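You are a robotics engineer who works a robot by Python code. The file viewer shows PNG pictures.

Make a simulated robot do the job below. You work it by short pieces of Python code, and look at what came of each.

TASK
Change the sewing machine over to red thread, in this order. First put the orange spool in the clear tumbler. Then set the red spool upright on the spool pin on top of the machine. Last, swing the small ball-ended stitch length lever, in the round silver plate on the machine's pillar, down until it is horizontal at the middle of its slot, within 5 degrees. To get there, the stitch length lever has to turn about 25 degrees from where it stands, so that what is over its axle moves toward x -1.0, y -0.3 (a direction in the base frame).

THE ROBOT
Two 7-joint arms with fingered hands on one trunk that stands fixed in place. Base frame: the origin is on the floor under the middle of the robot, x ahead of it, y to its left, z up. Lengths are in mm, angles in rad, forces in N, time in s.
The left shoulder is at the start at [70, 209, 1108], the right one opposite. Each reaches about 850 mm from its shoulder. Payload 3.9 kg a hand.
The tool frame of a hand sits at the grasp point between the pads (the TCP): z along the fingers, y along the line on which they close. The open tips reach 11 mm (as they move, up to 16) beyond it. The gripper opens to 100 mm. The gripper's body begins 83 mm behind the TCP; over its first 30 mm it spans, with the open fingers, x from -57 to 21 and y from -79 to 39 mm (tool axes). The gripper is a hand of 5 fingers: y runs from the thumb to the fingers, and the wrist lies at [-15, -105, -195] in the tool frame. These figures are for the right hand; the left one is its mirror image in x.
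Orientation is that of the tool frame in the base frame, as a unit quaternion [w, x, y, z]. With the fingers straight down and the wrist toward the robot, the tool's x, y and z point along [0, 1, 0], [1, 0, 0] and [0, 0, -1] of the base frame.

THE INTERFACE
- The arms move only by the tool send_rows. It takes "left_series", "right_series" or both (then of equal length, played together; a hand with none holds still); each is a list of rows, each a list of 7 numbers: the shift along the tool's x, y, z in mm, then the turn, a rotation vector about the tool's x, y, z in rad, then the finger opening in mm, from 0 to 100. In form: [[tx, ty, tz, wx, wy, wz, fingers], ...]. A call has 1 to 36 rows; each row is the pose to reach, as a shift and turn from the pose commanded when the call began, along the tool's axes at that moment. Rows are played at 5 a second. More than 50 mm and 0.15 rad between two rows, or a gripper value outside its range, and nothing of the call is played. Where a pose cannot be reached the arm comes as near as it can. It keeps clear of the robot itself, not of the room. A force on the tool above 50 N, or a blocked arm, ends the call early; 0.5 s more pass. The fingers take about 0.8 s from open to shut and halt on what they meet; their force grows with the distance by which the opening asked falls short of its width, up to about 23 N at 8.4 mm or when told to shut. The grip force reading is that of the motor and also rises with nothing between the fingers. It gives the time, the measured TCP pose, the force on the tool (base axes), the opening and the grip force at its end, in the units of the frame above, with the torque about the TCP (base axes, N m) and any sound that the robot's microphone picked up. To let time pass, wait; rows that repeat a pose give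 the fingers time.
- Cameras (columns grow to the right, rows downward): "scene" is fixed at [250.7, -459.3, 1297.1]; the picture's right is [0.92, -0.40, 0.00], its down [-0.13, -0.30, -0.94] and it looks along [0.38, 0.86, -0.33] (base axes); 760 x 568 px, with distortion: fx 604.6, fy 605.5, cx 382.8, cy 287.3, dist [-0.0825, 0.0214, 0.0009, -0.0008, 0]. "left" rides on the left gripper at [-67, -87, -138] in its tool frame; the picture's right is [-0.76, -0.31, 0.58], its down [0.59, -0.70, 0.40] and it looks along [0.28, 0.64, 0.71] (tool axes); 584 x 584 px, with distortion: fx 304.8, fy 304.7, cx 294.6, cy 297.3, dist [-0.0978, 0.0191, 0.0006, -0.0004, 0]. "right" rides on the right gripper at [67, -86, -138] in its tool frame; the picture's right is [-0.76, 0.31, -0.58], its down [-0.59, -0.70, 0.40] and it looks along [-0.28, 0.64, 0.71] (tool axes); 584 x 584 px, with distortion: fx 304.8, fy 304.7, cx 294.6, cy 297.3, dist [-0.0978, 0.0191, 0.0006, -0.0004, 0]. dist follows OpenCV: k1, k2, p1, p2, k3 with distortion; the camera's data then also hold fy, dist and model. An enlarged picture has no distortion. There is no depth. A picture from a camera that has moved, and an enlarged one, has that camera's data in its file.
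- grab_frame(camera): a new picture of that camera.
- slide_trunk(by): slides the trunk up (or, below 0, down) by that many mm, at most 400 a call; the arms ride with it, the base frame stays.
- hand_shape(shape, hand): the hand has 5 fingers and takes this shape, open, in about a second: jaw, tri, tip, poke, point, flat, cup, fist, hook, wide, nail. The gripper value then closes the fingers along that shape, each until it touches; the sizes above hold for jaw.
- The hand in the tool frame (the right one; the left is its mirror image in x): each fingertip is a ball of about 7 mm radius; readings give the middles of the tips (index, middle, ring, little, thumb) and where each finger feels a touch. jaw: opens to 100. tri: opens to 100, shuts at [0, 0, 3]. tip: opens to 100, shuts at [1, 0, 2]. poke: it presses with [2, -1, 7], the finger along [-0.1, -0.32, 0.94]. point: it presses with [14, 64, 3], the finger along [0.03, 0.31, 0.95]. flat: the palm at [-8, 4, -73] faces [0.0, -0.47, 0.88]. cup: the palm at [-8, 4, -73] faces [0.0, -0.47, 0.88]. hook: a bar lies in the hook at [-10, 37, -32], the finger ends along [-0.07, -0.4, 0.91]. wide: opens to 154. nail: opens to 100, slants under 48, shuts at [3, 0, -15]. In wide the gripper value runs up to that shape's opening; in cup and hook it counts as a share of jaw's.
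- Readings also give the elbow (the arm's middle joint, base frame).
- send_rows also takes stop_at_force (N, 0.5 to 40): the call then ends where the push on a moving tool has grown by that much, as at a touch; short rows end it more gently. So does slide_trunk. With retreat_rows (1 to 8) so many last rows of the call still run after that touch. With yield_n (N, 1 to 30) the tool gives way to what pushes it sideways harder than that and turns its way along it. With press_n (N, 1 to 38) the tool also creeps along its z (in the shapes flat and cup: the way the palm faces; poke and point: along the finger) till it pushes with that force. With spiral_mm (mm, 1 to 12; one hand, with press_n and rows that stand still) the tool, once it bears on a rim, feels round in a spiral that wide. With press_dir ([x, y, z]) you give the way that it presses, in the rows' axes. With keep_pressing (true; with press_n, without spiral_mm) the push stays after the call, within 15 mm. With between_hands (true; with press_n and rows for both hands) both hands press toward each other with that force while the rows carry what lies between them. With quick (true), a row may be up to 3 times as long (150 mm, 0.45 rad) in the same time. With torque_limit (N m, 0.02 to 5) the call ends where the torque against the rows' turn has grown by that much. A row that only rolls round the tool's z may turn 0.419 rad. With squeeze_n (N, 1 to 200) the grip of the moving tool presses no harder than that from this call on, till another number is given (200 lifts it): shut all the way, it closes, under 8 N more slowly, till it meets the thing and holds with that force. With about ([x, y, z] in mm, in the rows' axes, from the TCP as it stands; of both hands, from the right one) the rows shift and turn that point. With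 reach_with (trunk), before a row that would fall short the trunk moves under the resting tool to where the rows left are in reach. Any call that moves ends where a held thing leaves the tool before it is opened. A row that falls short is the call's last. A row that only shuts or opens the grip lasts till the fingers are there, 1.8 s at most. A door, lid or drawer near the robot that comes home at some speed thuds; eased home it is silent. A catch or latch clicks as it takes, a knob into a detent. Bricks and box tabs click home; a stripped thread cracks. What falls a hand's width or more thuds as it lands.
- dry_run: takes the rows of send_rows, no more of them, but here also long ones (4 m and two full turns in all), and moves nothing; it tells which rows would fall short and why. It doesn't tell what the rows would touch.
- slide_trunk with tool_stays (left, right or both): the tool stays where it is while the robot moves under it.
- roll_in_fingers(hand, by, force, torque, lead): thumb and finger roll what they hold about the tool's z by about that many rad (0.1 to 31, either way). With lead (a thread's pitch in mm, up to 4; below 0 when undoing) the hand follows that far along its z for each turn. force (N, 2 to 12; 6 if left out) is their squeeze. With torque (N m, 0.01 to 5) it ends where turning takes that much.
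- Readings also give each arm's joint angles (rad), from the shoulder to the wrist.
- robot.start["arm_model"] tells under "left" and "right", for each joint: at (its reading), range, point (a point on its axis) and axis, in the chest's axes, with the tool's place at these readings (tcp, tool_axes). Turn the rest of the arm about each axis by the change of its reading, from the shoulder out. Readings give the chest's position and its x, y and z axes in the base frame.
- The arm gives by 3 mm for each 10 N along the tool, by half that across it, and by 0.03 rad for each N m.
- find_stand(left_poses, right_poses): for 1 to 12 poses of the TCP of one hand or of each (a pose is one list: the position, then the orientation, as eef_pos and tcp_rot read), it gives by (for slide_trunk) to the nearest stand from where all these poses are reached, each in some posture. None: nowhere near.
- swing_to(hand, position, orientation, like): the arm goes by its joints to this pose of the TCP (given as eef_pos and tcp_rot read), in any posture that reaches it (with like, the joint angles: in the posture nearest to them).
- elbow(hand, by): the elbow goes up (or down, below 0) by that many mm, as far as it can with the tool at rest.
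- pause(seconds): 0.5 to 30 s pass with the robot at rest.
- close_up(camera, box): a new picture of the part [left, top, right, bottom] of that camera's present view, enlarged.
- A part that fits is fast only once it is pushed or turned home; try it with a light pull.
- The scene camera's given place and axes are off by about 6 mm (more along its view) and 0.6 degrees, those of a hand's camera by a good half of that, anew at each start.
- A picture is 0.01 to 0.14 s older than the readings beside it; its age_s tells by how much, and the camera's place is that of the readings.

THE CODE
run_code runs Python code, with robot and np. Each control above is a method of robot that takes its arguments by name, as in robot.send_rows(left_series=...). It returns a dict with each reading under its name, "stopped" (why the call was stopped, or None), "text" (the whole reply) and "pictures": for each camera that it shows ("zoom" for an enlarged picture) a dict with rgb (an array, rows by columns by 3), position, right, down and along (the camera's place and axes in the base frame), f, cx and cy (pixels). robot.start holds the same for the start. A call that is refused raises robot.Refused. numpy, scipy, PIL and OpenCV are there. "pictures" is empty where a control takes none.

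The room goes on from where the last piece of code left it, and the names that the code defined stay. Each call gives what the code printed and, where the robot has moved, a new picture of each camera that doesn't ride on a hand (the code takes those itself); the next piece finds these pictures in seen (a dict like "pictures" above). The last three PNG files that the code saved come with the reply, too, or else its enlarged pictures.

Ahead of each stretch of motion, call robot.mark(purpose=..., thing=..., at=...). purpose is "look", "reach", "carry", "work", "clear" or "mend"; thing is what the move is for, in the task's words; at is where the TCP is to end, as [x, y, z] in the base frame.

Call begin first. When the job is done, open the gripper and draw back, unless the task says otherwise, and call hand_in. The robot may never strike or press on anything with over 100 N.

Request:
begin()

```text
The code runs in /workdir/runs/start0.
t: 0.0
left_eef_pos: [418.7, 440.3, 1266.4]
left_tcp_rot: [0.001, 0.554, 0.833, 0.0]
left_ft_force: [-0.4, -0.8, 0.1]
left_torque: [-0.04, 0.01, 0.03]
left_opening: 99.9
left_grasp_force: 0.0
left_shape: jaw
left_fingertips: [[-5.8, 54.6, 0.5], [11.2, 57.2, 3.7], [28.3, 57.9, -0.1], [42.5, 54.4, -21.8], [0.3, -58.2, 2.8]]
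left_joint angles: [2.796, 1.318, 1.262, 1.618, -0.681, -2.471, 1.513]
left_elbow: [114.8, 482.0, 1199.3]
right_eef_pos: [576.0, -0.6, 1195.5]
right_tcp_rot: [0.0, 0.554, 0.833, 0.001]
right_ft_force: [-0.1, 0.7, 0.0]
right_torque: [-0.01, 0.02, 0.0]
right_opening: 99.9
right_grasp_force: 0.0
right_shape: jaw
right_fingertips: [[5.1, 55.2, 0.0], [-10.4, 57.7, 4.7], [-27.8, 58.0, 1.0], [-42.3, 53.7, -20.6], [0.3, -57.9, 3.0]]
right_joint angles: [2.714, 0.204, 0.738, 1.358, -0.307, -1.121, 0.611]
right_elbow: [207.9, -246.2, 1358.4]
trunk travel left (down, up): [-750.0, 90.0]
chest position: [-0.8, -1.1, 1109.0]
chest axes: [[1.0, 0.0, 0.0], [0.0, 1.0, 0.0], [0.0, 0.0, 1.0]]
at 0 s; pictures: scene
```

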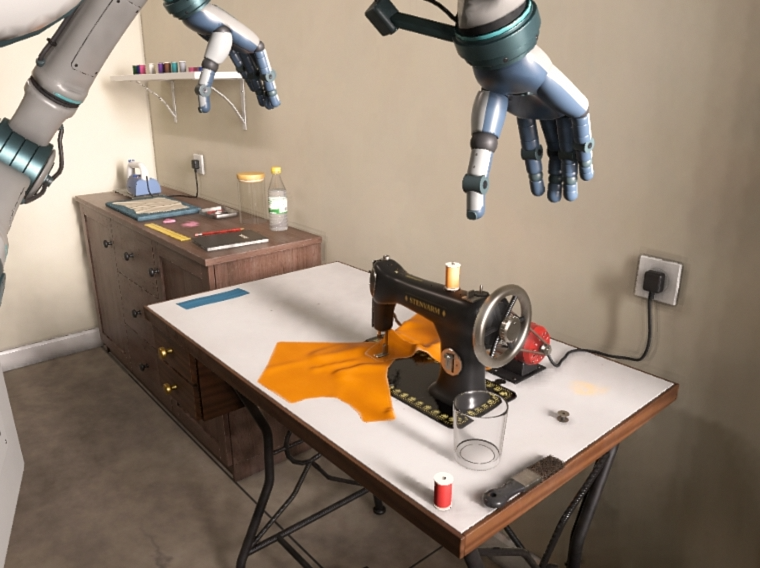

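```python
import numpy as np, cv2, json
from PIL import Image
print(robot.start.keys())
print(robot.start['arm_model'])
def save(p,name):
    Image.fromarray(np.asarray(p['rgb']).astype(np.uint8)).save(name)
def info(p):
    return {k:(v if k!='rgb' else v.shape) for k,v in p.items()}
S0=robot.start['pictures']['scene']
print(info(S0))
R0=robot.grab_frame(camera='right')['pictures']['right']; print(info(R0)); save(R0,'r0.png')
L0=robot.grab_frame(camera='left')['pictures']['left']; print(info(L0)); save(L0,'l0.png')
Z0=robot.close_up(camera='scene',box=[350,240,590,420])['pictures']['zoom']; print(info(Z0)); save(Z0,'z0.png')
```

```text
dict_keys(['stopped', 'text', 't', 'left_eef_pos', 'left_tcp_rot', 'left_ft_force', 'left_torque', 'left_opening', 'left_grasp_force', 'left_shape', 'left_fingertips', 'left_joint angles', 'left_elbow', 'right_eef_pos', 'right_tcp_rot', 'right_ft_force', 'right_torque', 'right_opening', 'right_grasp_force', 'right_shape', 'right_fingertips', 'right_joint angles', 'right_elbow', 'trunk travel left (down, up)', 'chest position', 'chest axes', 'pictures', 'arm_model'])
{'left': {'at': [2.79532, 1.31737, 1.26205, 1.61844, -0.6812, -2.47086, 1.51233], 'range': [[-1.15192, 2.96706], [-0.40143, 2.56563], [-2.56563, 2.56563], [0.03491, 2.51327], [-2.86234, 2.86234], [-2.86234, 2.86234], [-3.00197, 3.00197]], 'point': [[70.0, 139.5, 0.0], [70.0, 208.7, 0.0], [77.3, 292.4, 20.4], [112.3, 480.6, 90.7], [179.7, 478.2, 179.8], [315.8, 413.0, 352.2], [346.3, 425.8, 308.3]], 'axis': [[0.0, -1.0, 0.0], [-0.9406, 0.0, 0.3394], [-0.0851, -0.968, -0.2359], [0.7964, 0.0762, -0.6], [-0.5941, 0.2848, -0.7523], [-0.8947, -0.4299, -0.1211], [-0.5552, -0.2329, 0.7985]], 'slides': [False, False, False, False, False, False, False], 'tcp': [418.6, 439.9, 157.2], 'tool_axes':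 [[-0.3867, 0.9222, 0.0002], [0.9222, 0.3867, 0.0003], [0.0002, 0.0003, -1.0]]}, 'right': {'at': [2.71381, 0.20368, 0.73915, 1.35839, -0.307, -1.11998, 0.61017], 'range': [[-1.15192, 2.96706], [-0.40143, 2.56563], [-2.56563, 2.56563], [0.03491, 2.51327], [-2.86234, 2.86234], [-2.86234, 2.86234], [-3.00197, 3.00197]], 'point': [[70.0, -139.5, 0.0], [70.0, -208.8, 0.0], [105.1, -226.2, 77.0], [208.6, -247.5, 251.3], [301.9, -192.5, 279.3], [484.8, -54.6, 281.5], [515.3, -41.7, 237.6]], 'axis': [[0.0, -1.0, 0.0], [0.9099, 0.0, -0.4148], [0.4062, -0.2023, 0.8911], [-0.551, 0.7238, 0.4154], [0.7982, 0.6023, 0.0094], [0.9177, -0.3844, -0.1002], [0.5558, 0.2336, -0.7978]], 'slides': [False, False, False, False, False, False, False], 'tcp': [576.2, 0.1, 86.7], 'tool_axes': [[-0.3871, 0.922, 0.0003], [0.922, 0.3871, 0.0013], [0.0011, 0.0008, -1.0]]}}
{'position': array([ 250.7, -459.3, 1297.1]), 'right': array([ 0.9157, -0.4018,  0.    ]), 'down': array([-0.1319, -0.3007, -0.9446]), 'along': array([ 0.3795,  0.865 , -0.3283]), 'f': 604.6, 'cx': 382.8, 'cy': 287.3, 'fy': 605.5, 'dist': array([-0.0825,  0.0214,  0.0009, -0.0008,  0.    ]), 'model': 'radial', 'age_s': 0.077, 'rgb': (568, 760, 3)}
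{'position': array([ 470.7,   28.9, 1331.4]), 'right': array([ 0.575, -0.58 ,  0.577]), 'down': array([-0.421 , -0.8145, -0.3992]), 'along': array([ 0.7015, -0.0134, -0.7125]), 'f': 304.8, 'cx': 294.6, 'cy': 297.3, 'fy': 304.7, 'dist': array([-0.0978,  0.0191,  0.0006, -0.0004,  0.    ]), 'model': 'radial', 'age_s': 0.037, 'rgb': (584, 584, 3)}
{'position': array([ 365. ,  346. , 1402.7]), 'right': array([ 0.0088, -0.8172, -0.5764]), 'down': array([-0.8755,  0.2722, -0.3994]), 'along': array([ 0.4833,  0.5081, -0.713 ]), 'f': 304.8, 'cx': 294.6, 'cy': 297.3, 'fy': 304.7, 'dist': array([-0.0978,  0.0191,  0.0006, -0.0004,  0.    ]), 'model': 'radial', 'age_s': 0.048, 'rgb': (584, 584, 3)}
{'position': array([ 250.7, -459.3, 1297.1]), 'right': array([ 0.9157, -0.4018,  0.    ]), 'down': array([-0.1319, -0.3007, -0.9446]), 'along': array([ 0.3795,  0.865 , -0.3283]), 'f': 1888.5, 'cx': 103.1, 'cy': 149.2, 'age_s': 0.077, 'rgb': (568, 760, 3)}
at 0 s; pictures: r0.png, l0.png, z0.png
```

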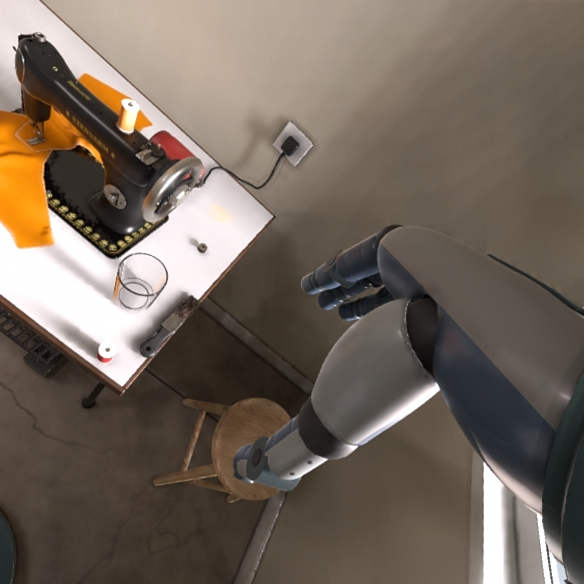

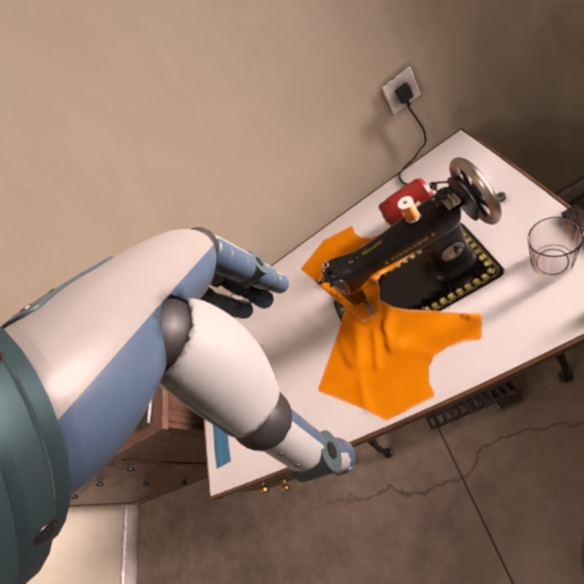

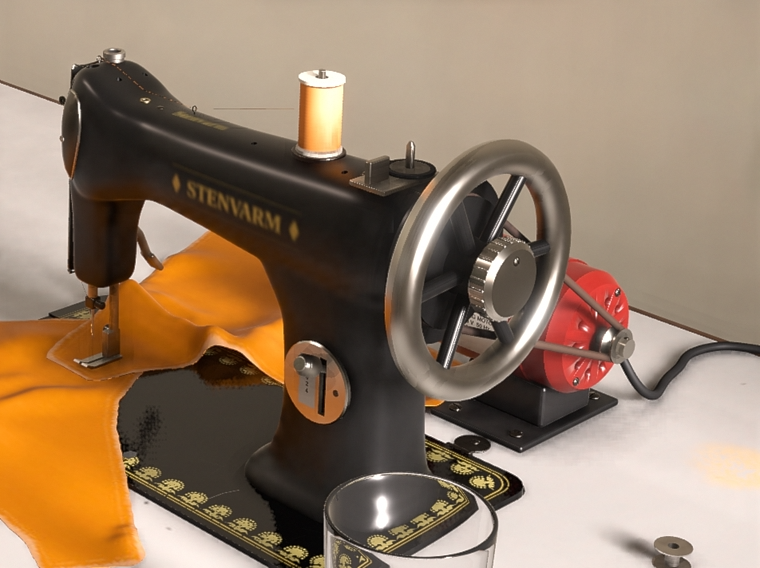

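```python
def zoom(cam,box,name):
    p=robot.close_up(camera=cam,box=box)['pictures']['zoom']; save(p,name); return p
Zs_sp=zoom('scene',[410,245,500,312],'a.png')
Zs_lv=zoom('scene',[410,330,500,397],'b.png')
Zs_rd=zoom('scene',[400,380,590,522],'c.png')
print(info(Zs_sp),info(Zs_lv),info(Zs_rd))
```

```text
{'position': array([ 250.7, -459.3, 1297.1]), 'right': array([ 0.9157, -0.4018,  0.    ]), 'down': array([-0.1319, -0.3007, -0.9446]), 'along': array([ 0.3795,  0.865 , -0.3283]), 'f': 5083.3, 'cx': -229.1, 'cy': 358.7, 'age_s': 0.077, 'rgb': (568, 760, 3)} {'position': array([ 250.7, -459.3, 1297.1]), 'right': array([ 0.9157, -0.4018,  0.    ]), 'down': array([-0.1319, -0.3007, -0.9446]), 'along': array([ 0.3795,  0.865 , -0.3283]), 'f': 5069.0, 'cx': -228.5, 'cy': -356.3, 'age_s': 0.077, 'rgb': (568, 760, 3)} {'position': array([ 250.7, -459.3, 1297.1]), 'right': array([ 0.9157, -0.4018,  0.    ]), 'down': array([-0.1319, -0.3007, -0.9446]), 'along': array([ 0.3795,  0.865 , -0.3283]), 'f': 2344.5, 'cx': -64.3, 'cy': -359.5, 'age_s': 0.077, 'rgb': (568, 760, 3)}
at 0 s; pictures: a.png, b.png, c.png
```

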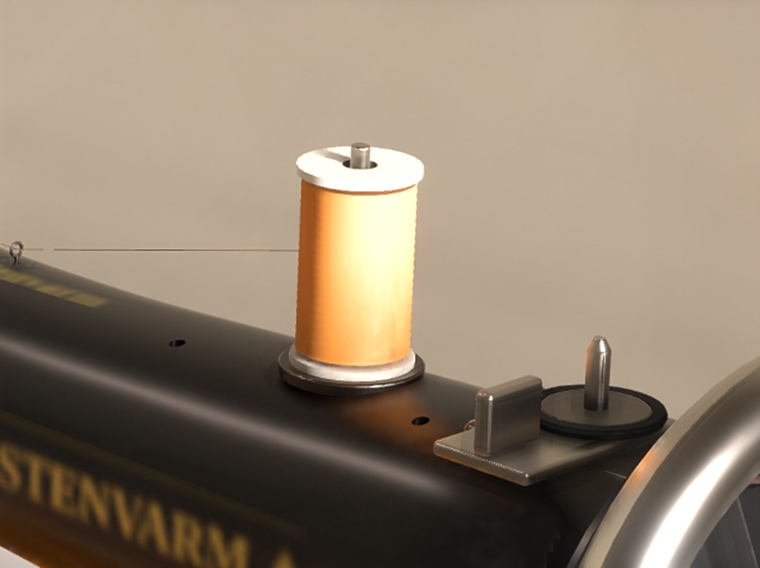

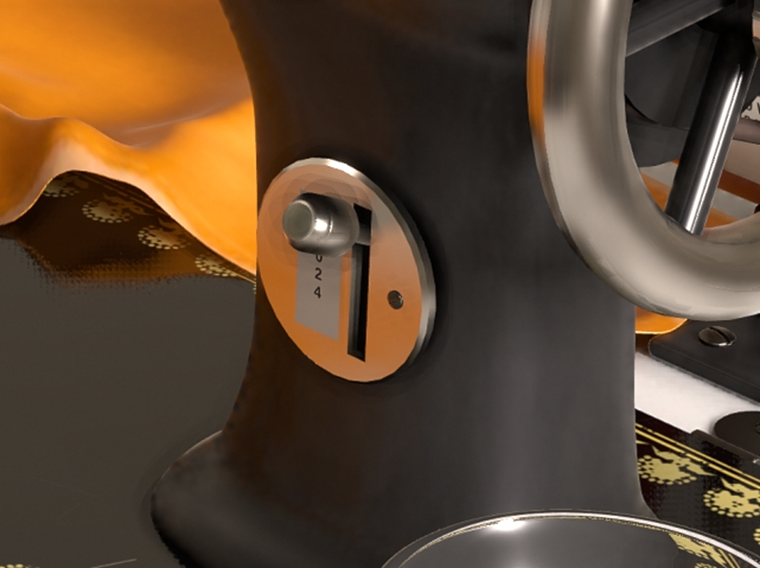

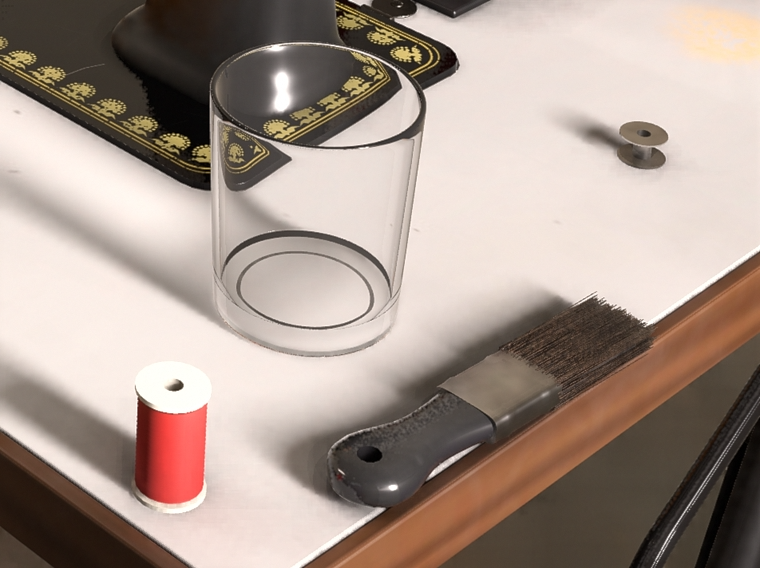

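```python
Zr_sp=zoom('right',[80,80,180,180],'a.png')
Zr_lv=zoom('right',[70,150,170,250],'b.png')
Zr_rd=zoom('right',[70,240,210,380],'c.png')
print(info(Zr_sp),info(Zr_lv),info(Zr_rd))
```

```text
{'position': array([ 470.7,   28.9, 1331.4]), 'right': array([ 0.575, -0.58 ,  0.577]), 'down': array([-0.421 , -0.8145, -0.3992]), 'along': array([ 0.7015, -0.0134, -0.7125]), 'f': 1500.8, 'cx': 1162.8, 'cy': 1178.6, 'age_s': 0.037, 'rgb': (584, 584, 3)} {'position': array([ 470.7,   28.9, 1331.4]), 'right': array([ 0.575, -0.58 ,  0.577]), 'down': array([-0.421 , -0.8145, -0.3992]), 'along': array([ 0.7015, -0.0134, -0.7125]), 'f': 1545.0, 'cx': 1227.1, 'cy': 817.2, 'age_s': 0.037, 'rgb': (584, 584, 3)} {'position': array([ 470.7,   28.9, 1331.4]), 'right': array([ 0.575, -0.58 ,  0.577]), 'down': array([-0.421 , -0.8145, -0.3992]), 'along': array([ 0.7015, -0.0134, -0.7125]), 'f': 1163.4, 'cx': 909.4, 'cy': 240.6, 'age_s': 0.037, 'rgb': (584, 584, 3)}
at 0 s; pictures: a.png, b.png, c.png
```

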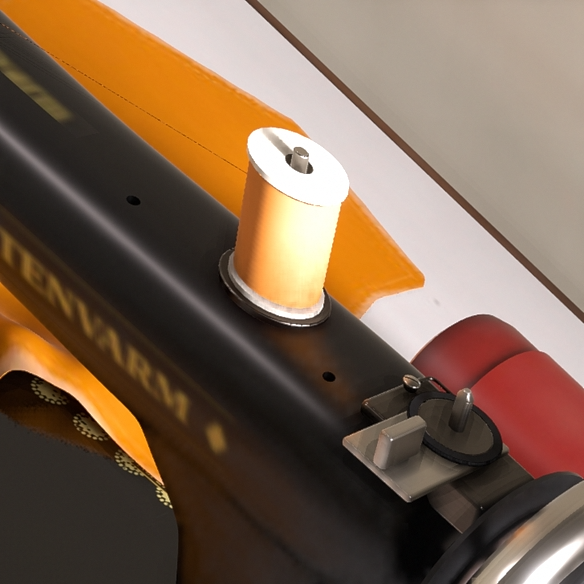

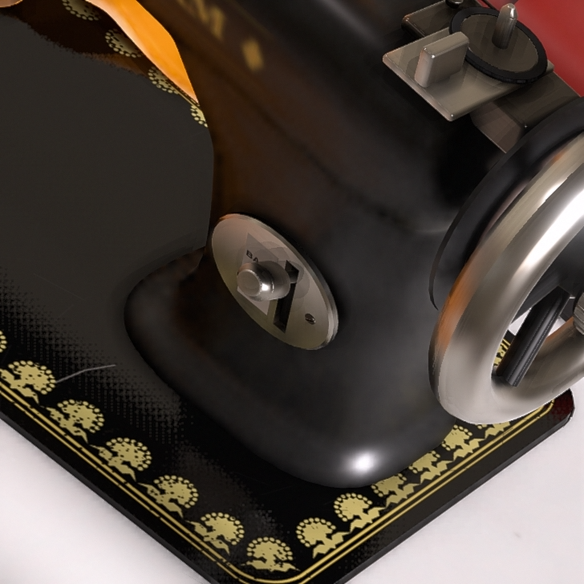

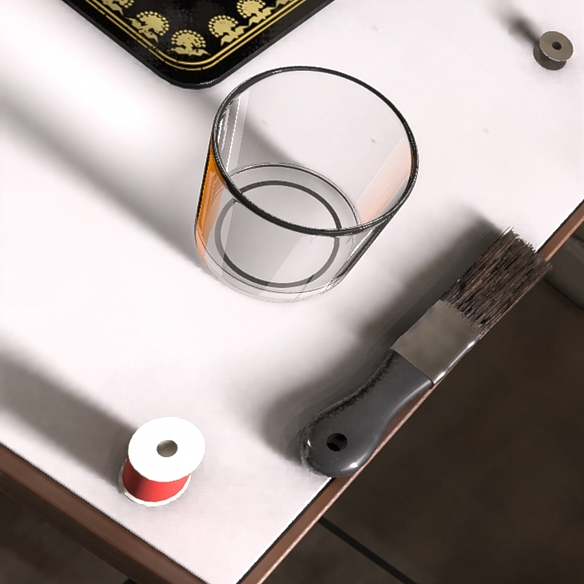

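```python
Zl_sp=zoom('left',[380,175,480,275],'a.png')
Zl_tb=zoom('left',[484,195,584,295],'b.png')
print(info(Zl_sp),info(Zl_tb))
```

```text
{'position': array([ 365. ,  346. , 1402.7]), 'right': array([ 0.0088, -0.8172, -0.5764]), 'down': array([-0.8755,  0.2722, -0.3994]), 'along': array([ 0.4833,  0.5081, -0.713 ]), 'f': 1624.6, 'cx': -459.0, 'cy': 696.1, 'age_s': 0.048, 'rgb': (584, 584, 3)} {'position': array([ 365. ,  346. , 1402.7]), 'right': array([ 0.0088, -0.8172, -0.5764]), 'down': array([-0.8755,  0.2722, -0.3994]), 'along': array([ 0.4833,  0.5081, -0.713 ]), 'f': 1455.7, 'cx': -940.4, 'cy': 567.7, 'age_s': 0.048, 'rgb': (584, 584, 3)}
at 0 s; pictures: a.png, b.png
```

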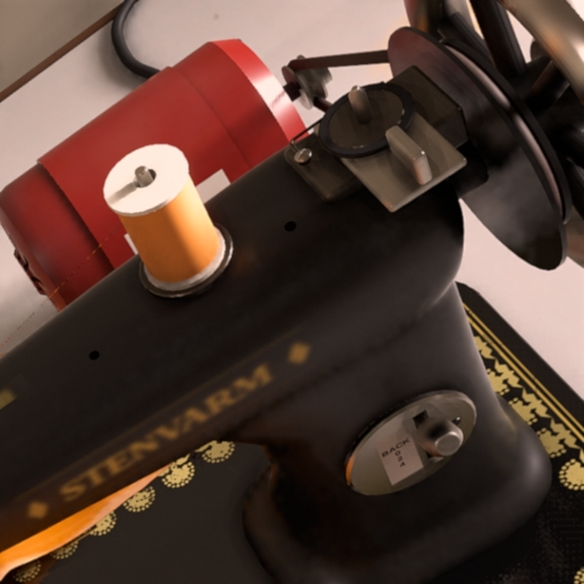

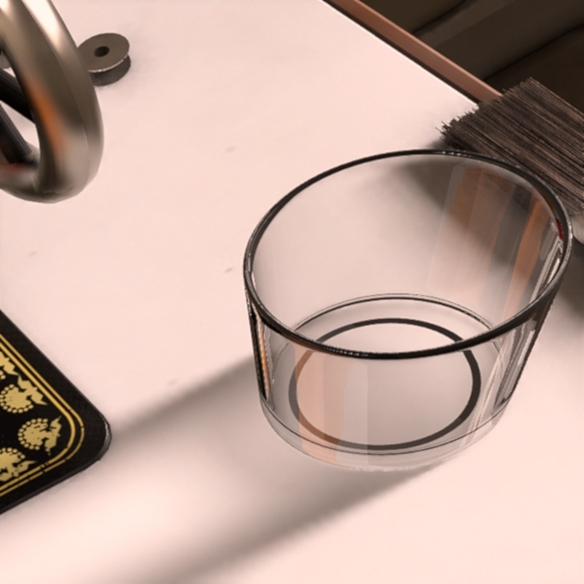

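```python
from scipy.spatial.transform import Rotation as Rot
from scipy.optimize import least_squares
def ray(p,uv):
    u,v=uv
    if 'dist' in p and p.get('dist') is not None:
        K=np.array([[p['f'],0,p['cx']],[0,p.get('fy',p['f']),p['cy']],[0,0,1]])
        x,y=cv2.undistortPoints(np.array([[[u,v]]],float),K,np.array(p['dist']))[0,0]
    else:
        x=(u-p['cx'])/p['f']; y=(v-p['cy'])/p['f']
    d=x*np.array(p['right'])+y*np.array(p['down'])+np.array(p['along'])
    return np.array(p['position'],float),d/np.linalg.norm(d)
def proj(p,X):
    X=np.atleast_2d(np.array(X,float))-p['position']
    c=np.stack([X@p['right'],X@p['down'],X@p['along']],1)
    if 'dist' in p and p.get('dist') is not None:
        K=np.array([[p['f'],0,p['cx']],[0,p.get('fy',p['f']),p['cy']],[0,0,1]])
        o=cv2.projectPoints(c,np.zeros(3),np.zeros(3),K,np.array(p['dist']))[0][:,0]
    else:
        o=np.stack([p['f']*c[:,0]/c[:,2]+p['cx'],p['f']*c[:,1]/c[:,2]+p['cy']],1)
    return o if len(o)>1 else o[0]
def tri(obs):
    A=np.zeros((3,3));b=np.zeros(3);rs=[]
    for p,uv in obs:
        o,d=ray(p,uv);M=np.eye(3)-np.outer(d,d);A+=M;b+=M@o;rs.append((o,M))
    X=np.linalg.solve(A,b)
    return X,[round(float(np.linalg.norm(M@(X-o))),1) for o,M in rs]
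def onz(p,uv,z):
    o,d=ray(p,uv);return o+d*(z-o[2])/d[2]
np.set_printoptions(precision=2,suppress=True,linewidth=150)
F={
'pin':[(Zs_sp,(360,146)),(Zr_sp,(301,151)),(Zl_sp,(142,171))],
'sptop':[(Zs_sp,(360,164)),(Zr_sp,(299,163)),(Zl_sp,(145,178))],
'winder':[(Zs_sp,(599,338)),(Zr_sp,(466,391)),(Zl_sp,(355,88))],
'oil1':[(Zs_sp,(177,343)),(Zr_sp,(133,200)),(Zl_sp,(94,355))],
'oil2':[(Zs_sp,(421,421)),(Zr_sp,(329,376)),(Zl_sp,(290,227))],
'screw':[(Zs_lv,(395,299)),(Zr_lv,(309,320)),(Zl_sp,(458,420))],
'levend':[(Zs_lv,(298,217)),(Zr_lv,(249,283)),(Zl_sp,(449,443))],
'red':[(Zs_rd,(174,385)),(Zr_rd,(167,448))],
'bobbin':[(Zs_rd,(644,133)),(Zr_rd,(556,46)),(Zl_tb,(101,52))],
'brush':[(Zs_rd,(369,454)),(Zr_rd,(336,441))],
'tumbtop':[(Zs_rd,(318,95)),(Zr_rd,(315,150)),(Zl_tb,(408,254))],
'tumbbot':[(Zs_rd,(305,290)),(Zr_rd,(279,234)),(Zl_tb,(385,384))],
'corner_fr':[(S0,(461,533)),(R0,(123,388))],
'corner_br':[(S0,(678,384)),(R0,(274,216)),(L0,(461,129))],
'corner_fl':[(S0,(145,307)),(L0,(210,496))],
}
for k,v in F.items(): print(k,*tri(v))
```

```text
pin [758.6  406.73 996.71] [3.4, 3.2, 1.3]
sptop [758.88 406.9  992.77] [3.4, 3.3, 1.2]
winder [778.46 345.07 971.66] [3.2, 3.3, 1.1]
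oil1 [736.78 442.19 946.04] [3.3, 3.2, 0.9]
oil2 [756.43 374.47 947.79] [3.3, 3.1, 1.3]
screw [740.57 347.07 830.59] [2.9, 3.3, 0.7]
levend [719.71 351.63 850.87] [2.9, 2.9, 0.7]
red [594.42 126.94 792.23] [2.4, 2.4]
bobbin [887.42 234.13 761.04] [2.8, 3.1, 1.2]
brush [656.67  98.33 764.5 ] [2.2, 2.2]
tumbtop [693.09 198.91 844.07] [3.7, 3.8, 1.2]
tumbbot [693.31 199.05 756.85] [3.3, 2.6, 0.9]
corner_fr [588.08  64.89 751.71] [1.5, 1.5]
corner_br [1178.22  246.32  745.33] [4.6, 5.9, 2.9]
corner_fl [ 268.76 1093.32  747.09] [1.6, 1.6]
at 0 s; pictures: none, as the robot has not moved
```

```python
AM=robot.start['arm_model']['left']
def fk(q,chest=np.array([-0.8,-1.1,1109.0]),all=False):
    R=np.eye(3);t=np.zeros(3);pts=[]
    for i in range(7):
        a=np.array(AM['axis'][i]);a/=np.linalg.norm(a);p=np.array(AM['point'][i])
        pts.append(R@p+t+chest)
        Ri=Rot.from_rotvec(a*(q[i]-AM['at'][i])).as_matrix()
        t=R@(p-Ri@p)+t;R=R@Ri
    P=R@np.array(AM['tcp'])+t+chest;Rt=R@np.array(AM['tool_axes']).T
    return (P,Rt,np.array(pts)) if all else (P,Rt)
def q2R(q): return Rot.from_quat([q[1],q[2],q[3],q[0]]).as_matrix()
def R2q(R):
    x,y,z,w=Rot.from_matrix(R).as_quat();return [float(w),float(x),float(y),float(z)]
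Rdown=np.array([[0,1,0],[1,0,0],[0,0,-1.]]).T
def ori(yaw=0,pitch=0,roll=0):
    # yaw about base z; pitch>0 tips the fingers forward (toward tool y); roll about tool y
    return Rot.from_euler('z',yaw,degrees=True).as_matrix()@Rdown@Rot.from_euler('x',-pitch,degrees=True).as_matrix()@Rot.from_euler('y',roll,degrees=True).as_matrix()
print(q2R(robot.start['left_tcp_rot']),ori(22.7),ori(0,30))
lo,hi=np.array(AM['range']).T
def ik(P,R,q0,chest=np.array([-0.8,-1.1,1109.0])):
    def f(q):
        p,r=fk(q,chest)
        return np.r_[p-P,300*Rot.from_matrix(r@R.T).as_rotvec(),0.3*(q-q0)]
    s=least_squares(f,np.clip(q0,lo+.051,hi-.051),bounds=(lo+.05,hi-.05))
    return s.x,np.linalg.norm(s.fun[:6])
q0=np.array(robot.start['left_joint angles'])
for nm,P in [('pin',[759,407,980]),('pinup',[759,407,1045]),('tumb',[693,199,820]),('red',[594,127,780])]:
  for yaw in (-30,0,20):
    for pitch in (0,15,30):
        R=ori(yaw,pitch)
        q,e=ik(np.array(P),R,q0)
        fs=robot.find_stand(left_poses=[list(P)+R2q(R)])
        print(nm,yaw,pitch,q,round(e,1),fs.get('by'))
print(fs)
```

```text
[[-0.39  0.92  0.  ]
 [ 0.92  0.39 -0.  ]
 [-0.    0.   -1.  ]] [[-0.39  0.92  0.  ]
 [ 0.92  0.39  0.  ]
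 [ 0.    0.   -1.  ]] [[ 0.    0.87  0.5 ]
 [ 1.    0.    0.  ]
 [ 0.    0.5  -0.87]]
pin -30 0 [ 1.72  0.5   1.19  0.19 -0.36 -1.38 -0.54] 29.9 None
pin -30 15 [ 1.63  0.57  1.53  0.19 -0.43 -1.28 -0.73] 6.4 None
pin -30 30 [ 1.46  0.83  1.81  0.58 -0.46 -1.02 -0.89] 0.0 None
pin 0 0 [ 1.74  0.53  1.3   0.34 -0.88 -1.19  0.09] 0.0 None
pin 0 15 [ 1.8   0.89  1.25  0.98 -1.27 -0.73  0.3 ] 0.0 0.0
pin 0 30 [ 1.84  1.04  1.12  1.23 -1.79 -0.33  0.62] 0.0 0.0
pin 20 0 [ 1.81  0.59  1.16  0.59 -1.14 -1.15  0.69] 0.0 None
pin 20 15 [ 1.9   0.83  1.08  1.09 -1.67 -0.87  1.07] 0.0 0.0
pin 20 30 [ 1.88  0.96  1.08  1.33 -2.29 -0.77  1.55] 0.0 0.0
pinup -30 0 [ 1.84  0.49  0.99  0.19 -0.18 -1.45 -0.47] 37.5 None
pinup -30 15 [ 1.76  0.57  1.43  0.19 -0.38 -1.35 -0.63] 11.7 None
pinup -30 30 [ 1.61  0.81  1.75  0.55 -0.49 -1.1  -0.77] 0.0 None
pinup 0 0 [ 1.83  0.44  1.23  0.19 -0.76 -1.32  0.08] 6.9 None
pinup 0 15 [ 1.89  0.86  1.29  0.92 -1.2  -0.89  0.29] 0.0 0.0
pinup 0 30 [ 1.94  1.03  1.17  1.22 -1.58 -0.48  0.48] 0.0 0.0
pinup 20 0 [ 1.87  0.46  1.17  0.35 -1.01 -1.29  0.59] 0.0 None
pinup 20 15 [ 1.99  0.81  1.12  1.03 -1.54 -0.98  0.98] 0.0 0.0
pinup 20 30 [ 2.    0.95  1.09  1.32 -2.1  -0.83  1.38] 0.0 0.0
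tumb -30 0 [ 1.54  0.74  1.34  1.19 -1.22 -0.79  0.09] 0.0 -100.0
tumb -30 15 [ 1.5   0.89  1.31  1.37 -1.38 -0.4   0.01] 0.0 -100.0
tumb -30 30 [ 1.51  0.95  1.17  1.45 -1.89  0.07  0.3 ] 0.0 0.0
tumb 0 0 [ 1.67  0.69  1.14  1.34 -1.7  -0.87  1.13] 0.0 -100.0
tumb 0 15 [ 1.62  0.81  1.14  1.55 -2.31 -0.78  1.57] 0.0 0.0
tumb 0 30 [ 0.52  0.67  2.51  1.65 -2.81 -0.89  1.05] 7.4 0.0
tumb 20 0 [ 1.7   0.61  1.1   1.33 -1.74 -1.12  1.64] 0.0 -100.0
tumb 20 15 [ 1.68  0.66  1.05  1.52 -2.17 -1.17  2.03] 0.0 0.0
tumb 20 30 [ 1.68  0.63  0.94  1.61 -2.49 -1.32  2.41] 0.0 0.0
red -30 0 [ 1.6   0.84  1.16  1.69 -1.77 -0.68  0.73] 0.0 0.0
red -30 15 [ 1.45  0.99  1.24  1.81 -2.4  -0.46  1.06] 0.0 0.0
red -30 30 [ 1.81  0.83  0.62  1.84 -0.89  0.6  -0.78] 0.0 0.0
red 0 0 [ 1.63  0.76  1.12  1.76 -2.02 -1.06  1.66] 0.0 0.0
red 0 15 [ 1.61  0.8   1.04  1.9  -2.49 -1.11  2.04] 0.0 0.0
red 0 30 [ 1.75  0.65  0.71  1.94 -2.81 -1.3   2.6 ] 0.0 0.0
red 20 0 [ 1.65  0.64  1.09  1.72 -1.9  -1.34  2.1 ] 0.0 0.0
red 20 15 [ 1.64  0.62  1.01  1.83 -2.2  -1.5   2.43] 0.0 0.0
red 20 30 [ 1.61  0.53  0.89  1.86 -2.37 -1.74  2.75] 0.0 0.0
{'stopped': None, 'text': 'by: 0.0', 'by': 0.0, 'pictures': {}}
at 0 s; pictures: scene
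```

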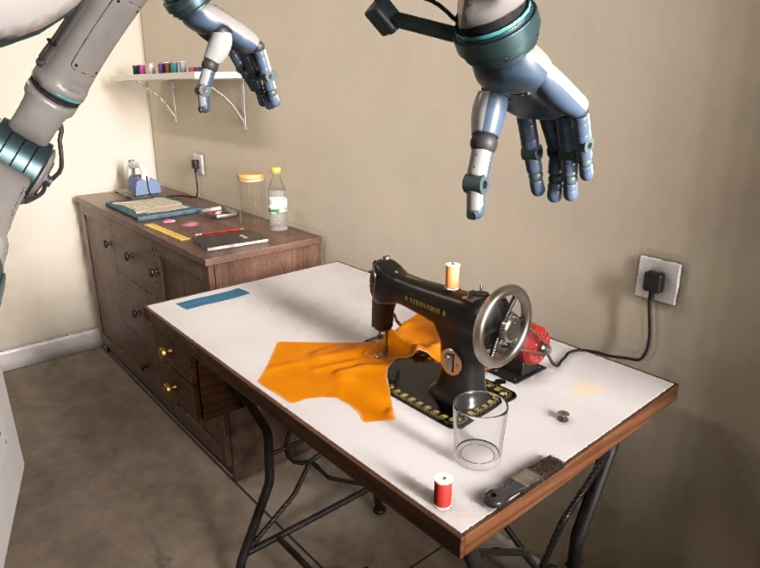

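```python
robot.mark(purpose='reach',thing='orange spool',at=[759,407,982])
r=robot.hand_shape(shape='tri',hand='left')
print(r['text'])
Z=zoom('scene',[150,0,310,120],'a.png')
L=robot.grab_frame(camera='left')['pictures']['left'];save(L,'b.png')
for yaw in (0,10,20,30):
    print(yaw,[(pitch,robot.find_stand(left_poses=[[759,407,980]+R2q(ori(yaw,pitch)),[759,407,1045]+R2q(ori(yaw,pitch))]).get('by')) for pitch in (3,6,9,12)])
```

```text
t: 0.9
left_eef_pos: [418.6, 440.3, 1266.4]
left_tcp_rot: [0.0, 0.553, 0.833, 0.0]
left_ft_force: [-0.2, 0.5, -0.2]
left_torque: [0.01, 0.03, 0.01]
left_opening: 99.9
left_grasp_force: 0.2
left_shape: tri
left_fingertips: [[-8.8, 54.9, -0.1], [9.0, 56.9, 4.4], [24.8, -14.9, -33.8], [35.3, -12.9, -41.3], [0.3, -58.2, 2.8]]
left_joint angles: [2.796, 1.318, 1.262, 1.618, -0.681, -2.471, 1.513]
left_elbow: [114.8, 482.0, 1199.3]
right_eef_pos: [576.0, -0.6, 1195.5]
right_tcp_rot: [0.0, 0.554, 0.833, 0.001]
right_ft_force: [-0.5, -0.9, -0.1]
right_torque: [0.02, 0.01, -0.01]
right_opening: 99.9
right_grasp_force: 0.1
right_shape: jaw
right_fingertips: [[5.1, 55.2, 0.0], [-10.4, 57.7, 4.7], [-27.8, 58.0, 1.0], [-42.3, 53.7, -20.6], [0.3, -57.9, 3.0]]
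right_joint angles: [2.714, 0.204, 0.738, 1.358, -0.307, -1.121, 0.611]
right_elbow: [207.9, -246.2, 1358.4]
trunk travel left (down, up): [-750.0, 90.0]
chest position: [-0.8, -1.1, 1109.0]
chest axes: [[1.0, 0.0, 0.0], [0.0, 1.0, 0.0], [0.0, 0.0, 1.0]]
0 [(3, None), (6, None), (9, None), (12, 0.0)]
10 [(3, None), (6, None), (9, 0.0), (12, 0.0)]
20 [(3, None), (6, None), (9, 0.0), (12, 0.0)]
30 [(3, None), (6, None), (9, 0.0), (12, 0.0)]
at 1 s; pictures: scene, a.png, b.png
```

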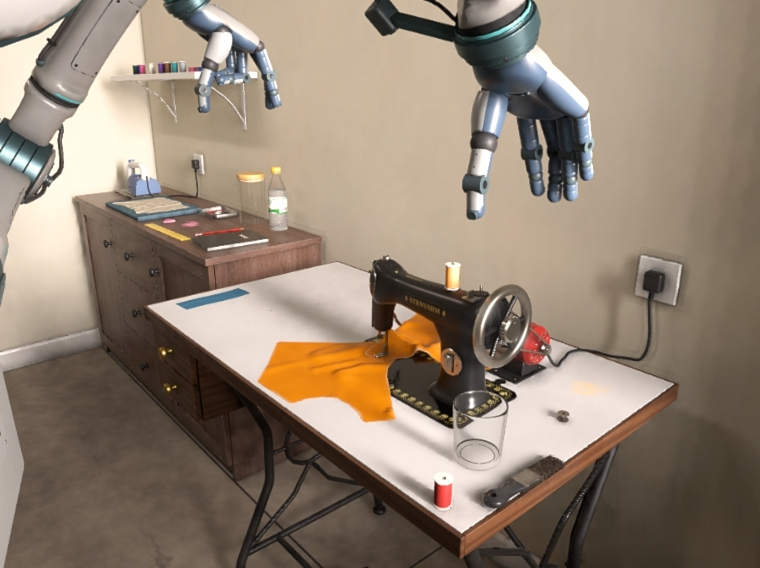

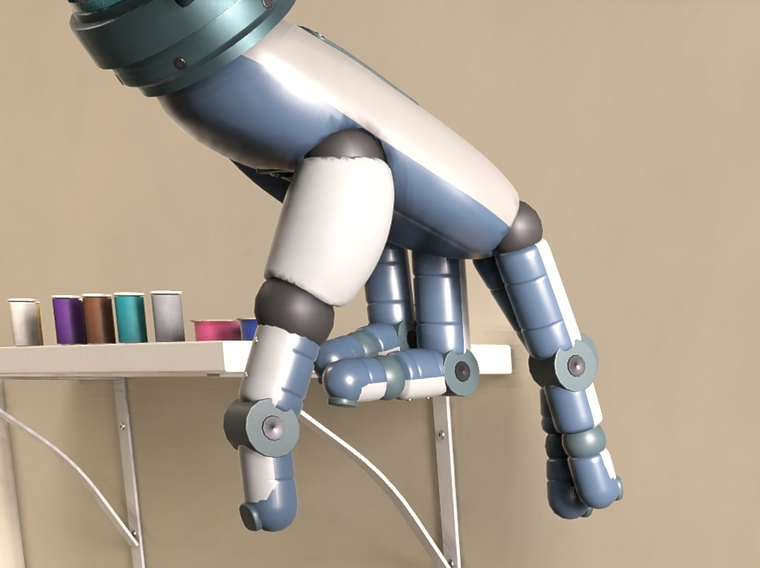

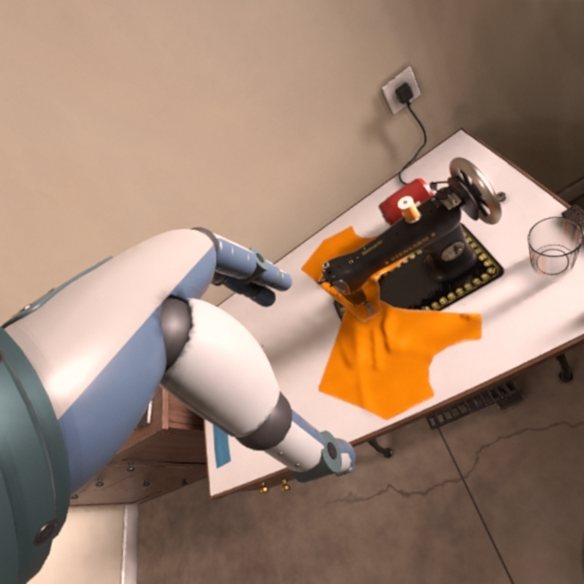

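```python
CMD={'P':np.array(r['left_eef_pos'],float),'R':q2R(r['left_tcp_rot']),'g':100.0}
LAST=r
def sync(r):
    CMD['P']=np.array(r['left_eef_pos'],float);CMD['R']=q2R(r['left_tcp_rot'])
def rows_from(poses):
    out=[]
    for P,R,g in poses:
        out.append([float(x) for x in np.r_[CMD['R'].T@(np.array(P)-CMD['P']),Rot.from_matrix(CMD['R'].T@R).as_rotvec(),g]])
    return out
def ease(n):
    s=np.arange(1,n+1)/n
    return 0.35*s+0.65*(3*s**2-2*s**3)
def line(P,R=None,g=None,n=None,step=30,start=None,via=None,eased=True):
    P0,R0_,g0=start if start else (CMD['P'],CMD['R'],CMD['g'])
    P=np.array(P,float);R=R0_ if R is None else R;g=g0 if g is None else g
    rv=Rot.from_matrix(R0_.T@R).as_rotvec()
    ctrl=[np.array(P0,float)]+[np.array(v,float) for v in (via or [])]+[P]
    def bez(t):
        c=list(ctrl)
        while len(c)>1: c=[a*(1-t)+b*t for a,b in zip(c[:-1],c[1:])]
        return c[0]
    ts=np.linspace(0,1,400);pts=np.array([bez(t) for t in ts]);L=np.r_[0,np.cumsum(np.linalg.norm(np.diff(pts,axis=0),axis=1))]
    if n is None: n=int(max(2,np.ceil(L[-1]/step),np.ceil(np.linalg.norm(rv)/0.1)))
    ss=ease(n) if eased else np.arange(1,n+1)/n
    out=[]
    for s in ss:
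        t=np.interp(s*L[-1],L,ts) if L[-1]>1e-6 else s
        out.append((bez(t),R0_@Rot.from_rotvec(rv*s).as_matrix(),g0+(g-g0)*s))
    return out
def show(r):
    print('t',r['t'],'stopped',r['stopped'])
    print(' pos',r['left_eef_pos'],'rot',r['left_tcp_rot'],'F',r['left_ft_force'],'T',r['left_torque'])
    print(' open',r['left_opening'],'grip',r['left_grasp_force'],'tips',r['left_fingertips'])
    print(' q',r['left_joint angles'],'elbow',r['left_elbow'],'chest',r['chest position'])
    for k in r:
        if k not in robot.start and k!='pictures': print(' ',k,r[k])
def play(poses,**kw):
    global LAST
    r=robot.send_rows(left_series=rows_from(poses),**kw)
    if r['stopped'] or 'press_n' in kw or 'yield_n' in kw: sync(r)
    else: CMD['P']=np.array(poses[-1][0],float);CMD['R']=poses[-1][1]
    CMD['g']=poses[-1][2]
    LAST=r;show(r);return r
def dry(poses):
    d=robot.dry_run(left_series=rows_from(poses));print(d['text']);return d
Rpin=ori(17,10)
tgt=np.array([759,407,1030.])
ps=line(tgt,Rpin,62,via=[[700,412,1200]],step=30)
print(len(ps));d=dry(ps)
```

```text
15
every row is in reach
left fingertips at the last pose, as now bent (base frame): [[813.0, 413.0, 1039.0], [811.0, 431.0, 1035.0], [732.0, 423.0, 1060.0], [730.0, 434.0, 1067.0], [705.0, 390.0, 1016.0]]
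at 1 s; pictures: scene
```

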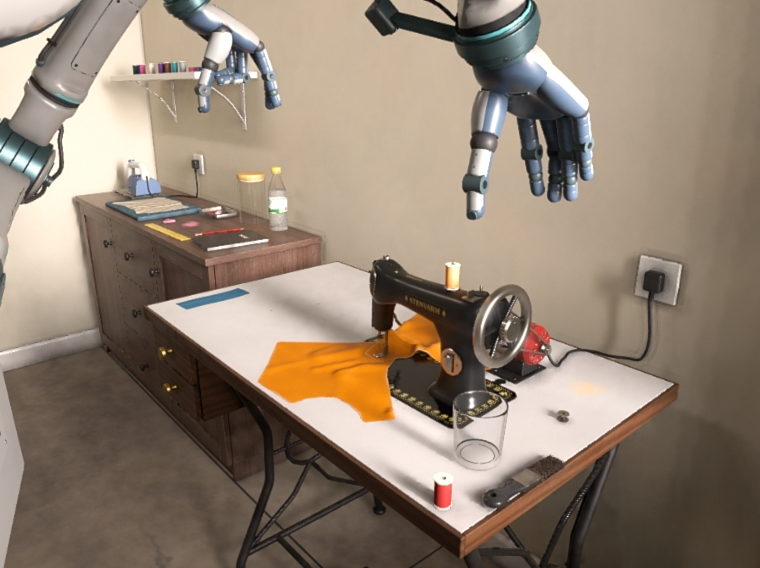

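```python
robot.mark(purpose='reach',thing='orange spool',at=[759,407,1030])
r=play(ps)
L1=robot.grab_frame(camera='left')['pictures']['left'];save(L1,'a.png')
Zs1=zoom('scene',[385,200,515,298],'b.png')
c=proj(L1,[759,407,985]);print(c)
Zl1=zoom('left',[int(c[0])-60,int(c[1])-60,int(c[0])+60,int(c[1])+60],'c.png')
```

```text
t 4.4 stopped None
 pos [759.4, 407.6, 1029.3] rot [0.051, 0.592, 0.802, 0.069] F [-0.2, -0.2, 0.2] T [-0.02, -0.01, -0.02]
 open 62.2 grip 0.0 tips [[-9.4, 39.2, 4.3], [9.4, 38.0, 4.7], [24.0, -17.2, -40.0], [34.2, -15.8, -47.6], [-0.2, -38.3, 2.9]]
 q [1.868, 0.778, 1.307, 0.911, -1.461, -1.073, 0.815] elbow [289.3, 388.7, 1167.3] chest [0.9, -0.9, 1109.8]
  left joints allow a turn about the tool's z of [0.698, -0.873]
[341.84 382.54]
at 4 s; pictures: scene, a.png, b.png, c.png
```

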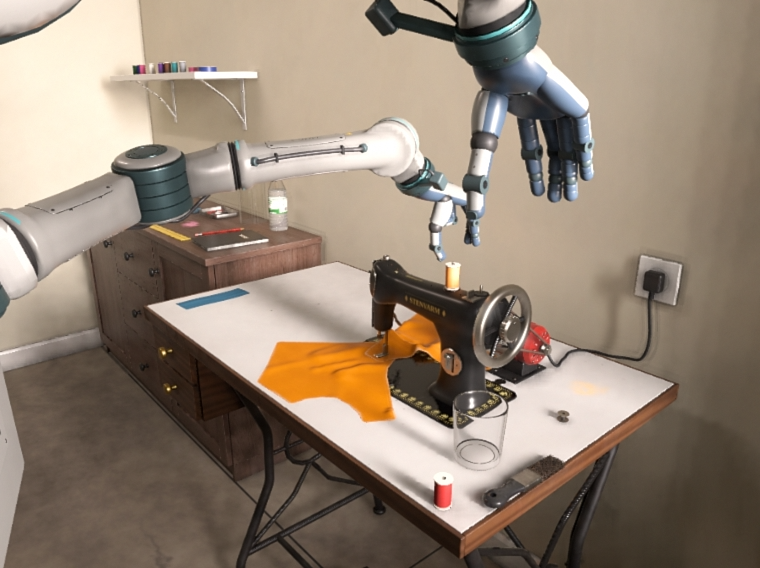

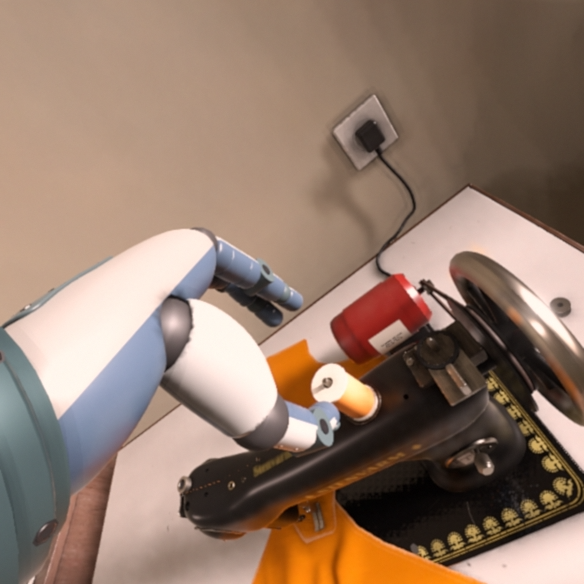

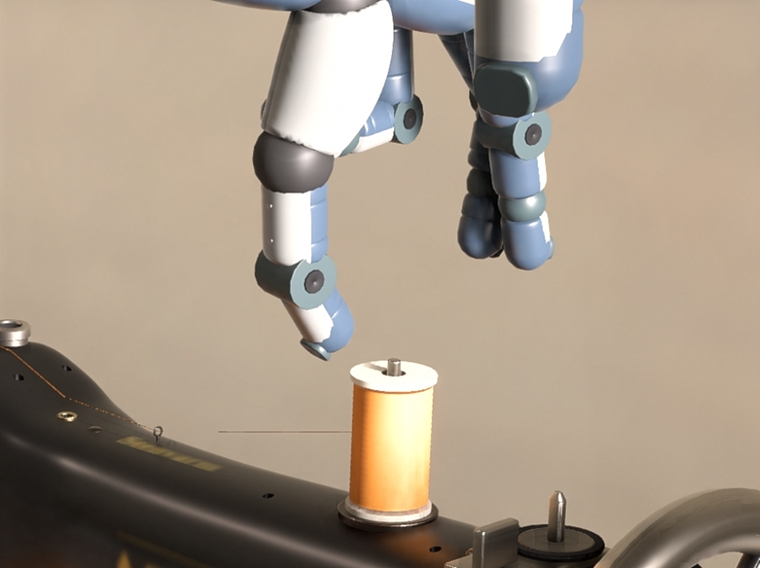

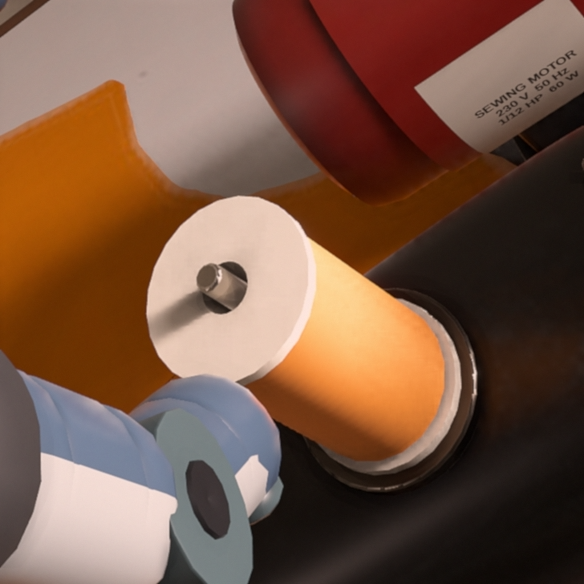

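```python
def tips(r):
    return np.array(r['left_eef_pos'])+np.array(r['left_fingertips'])@q2R(r['left_tcp_rot']).T
r1=r
T1=tips(r1);print(T1)
print('scene',proj(Zs1,T1))
Zl1b=zoom('left',[380,320,540,480],'a.png')
Zl1c=zoom('left',[230,240,330,340],'b.png')
print('leftc',proj(Zl1c,T1))
Zr1=zoom('right',[80,20,200,140],'c.png')
print('right',proj(Zr1,T1))
print('pin in l1',proj(Zl1,[758.6,406.73,996.71]))
```

```text
[[ 799.78  410.21 1031.76]
 [ 793.18  427.85 1031.16]
 [ 729.6   423.53 1065.77]
 [ 726.67  433.3  1073.5 ]
 [ 723.87  396.44 1019.9 ]]
scene [[500.57 229.24]
 [451.11 219.9 ]
 [275.81 130.27]
 [252.    98.52]
 [298.28 306.71]]
leftc [[ 382.14  348.67]
 [ 262.82  453.92]
 [ -43.19  882.84]
 [-209.48  914.85]
 [ 572.65 1055.76]]
right [[398.75 327.9 ]
 [353.57 287.59]
 [193.5  164.17]
 [167.45 108.67]
 [207.09 371.62]]
pin in l1 [245.48 258.67]
at 4 s; pictures: a.png, b.png, c.png
```

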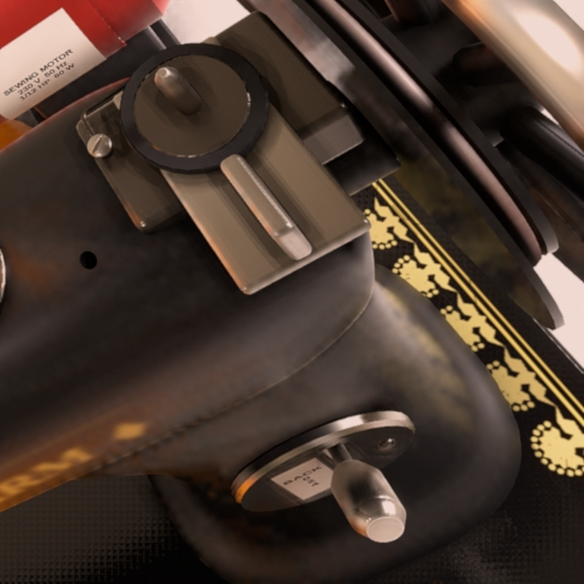

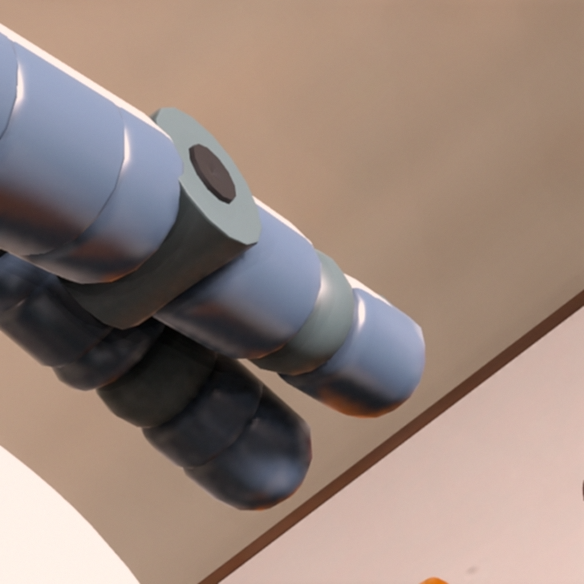

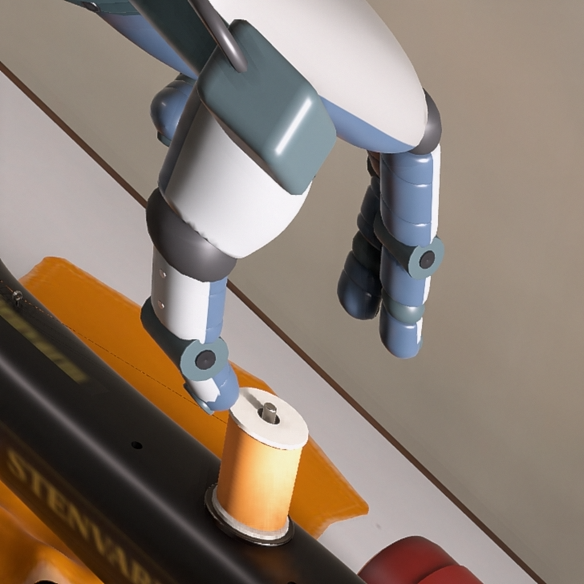

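```python
def camname(p):
    if np.linalg.norm(np.array(p['position'])-S0['position'])<1: return 'scene'
    if np.linalg.norm(np.array(p['position'])-R0['position'])<100: return 'right'
    return 'left'
CAL={k:np.zeros(6) for k in ('scene','right','left')}
def fix(p,cal=None):
    c=(cal or CAL)[camname(p)]
    M=np.stack([p['right'],p['down'],p['along']],1)
    M2=M@Rot.from_rotvec(c[3:]).as_matrix()
    o=dict(p);o['position']=np.array(p['position'])+M@c[:3];o['right'],o['down'],o['along']=M2.T
    return o
F['pin'].append((Zl1,(207,276)));F['pin'][0]=(Zs_sp,(360,146))
F['sptop'].append((Zl1,(227,286)))
F['winder'].append((Zl1b,(163,75)))
F['oil2'].append((Zl1b,(88,260)))
F['screw'].append((Zl1b,(387,443)))
F['levend'].append((Zl1b,(385,529)))
F['corner_br'].append((L1,(469,185)))
F['bobbin'].append((L1,(561,305)))
F['platecorner']=[(Zs_sp,(434,444)),(Zr_sp,(343,440)),(Zl_sp,(392,210)),(Zl1b,(247,292))]
KN=[(T1[0],Zs1,(527,246)),(T1[1],Zs1,(480,236)),(T1[4],Zs1,(330,328)),
    (T1[0],Zr1,(401,339)),(T1[1],Zr1,(358,300)),(T1[4],Zr1,(216,387)),
    (T1[0],Zl1c,(368,360)),(T1[1],Zl1c,(254,452))]
WT={'tumbtop':0.3,'tumbbot':0.2,'corner_fr':0.15,'corner_br':0.15,'corner_fl':0.15}
PTS={}
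def BA(verbose=True):
    names=list(F)
    x0=np.r_[np.concatenate([CAL[k] for k in ('scene','right','left')]),np.concatenate([tri([(fix(p),uv) for p,uv in F[n]])[0] for n in names])]
    def res(x,rep=False):
        cal={'scene':x[:6],'right':x[6:12],'left':x[12:18]};out=[]
        for k,s in (('scene',1),('right',.55),('left',.55)):
            out+=list(cal[k][:3]/(np.array([3.5,3.5,5])*s))+list(cal[k][3:]/(0.0065*s))
        def e(X,p,uv):
            pf=fix(p,cal);d=(X-pf['position'])@pf['along']
            return (proj(pf,X)-uv)*d/p['f'],d
        for i,n in enumerate(names):
            X=x[18+3*i:21+3*i];rr=[]
            for p,uv in F[n]:
                er,d=e(X,p,uv);out+=list(er/(0.25+d*0.0003)*WT.get(n,1));rr.append(round(float(np.linalg.norm(er)),1))
            if rep: print(n,X,rr);
            PTS[n]=X.copy()
        for X,p,uv in KN:
            er,d=e(X,p,uv);out+=list(er/0.8)
            if rep: print('kn',camname(p),er)
        return np.array(out)
    s=least_squares(res,x0,x_scale=np.r_[np.tile([1,1,1,.002,.002,.002],3),np.ones(len(x0)-18)])
    res(s.x,verbose)
    CAL['scene'],CAL['right'],CAL['left']=s.x[:6],s.x[6:12],s.x[12:18]
    for k in CAL: print(k,CAL[k][:3],np.degrees(CAL[k][3:]))
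BA()
```

```text
pin [ 752.09  406.16 1004.05] [0.3, 0.1, 0.5, 0.3]
sptop [ 752.18  406.06 1000.16] [0.2, 0.3, 0.1, 0.1]
winder [771.56 345.17 979.42] [0.3, 0.1, 0.2, 0.1]
oil1 [730.7  441.29 953.72] [0.1, 0.1, 0.0]
oil2 [749.98 374.23 955.69] [0.2, 0.3, 0.2, 0.0]
screw [735.34 348.06 839.46] [0.4, 0.5, 0.7, 0.3]
levend [714.39 352.06 859.62] [0.3, 0.2, 0.3, 0.1]
red [590.96 129.08 802.18] [0.0, 0.0]
bobbin [879.87 236.87 771.93] [0.1, 0.1, 0.5, 0.3]
brush [652.13 101.01 775.6 ] [0.1, 0.1]
tumbtop [688.08 201.06 853.3 ] [1.3, 1.1, 0.4]
tumbbot [689.15 201.76 766.37] [0.9, 0.7, 0.4]
corner_fr [585.28  68.13 762.14] [0.9, 0.6]
corner_br [1166.08  250.27  757.4 ] [2.1, 2.0, 0.9, 0.3]
corner_fl [ 263.94 1089.68  754.91] [2.9, 1.3]
platecorner [735.97 345.76 962.02] [0.2, 0.2, 0.4, 0.2]
kn scene [1.06 0.85]
kn scene [0.16 0.97]
kn scene [-1.   -0.42]
kn right [ 0.54 -0.02]
kn right [-0.17 -0.38]
kn right [-1.4  -1.41]
kn left [ 0.84 -1.22]
kn left [ 0.58 -0.03]
scene [-2.17 -2.24  8.59] [ 0.21 -0.28 -0.2 ]
right [-1.26 -0.9  -0.54] [0.24 0.06 0.03]
left [ 2.36 -0.58 -4.45] [-0.13 -0.46 -0.17]
at 4 s; pictures: none, as the robot has not moved
```

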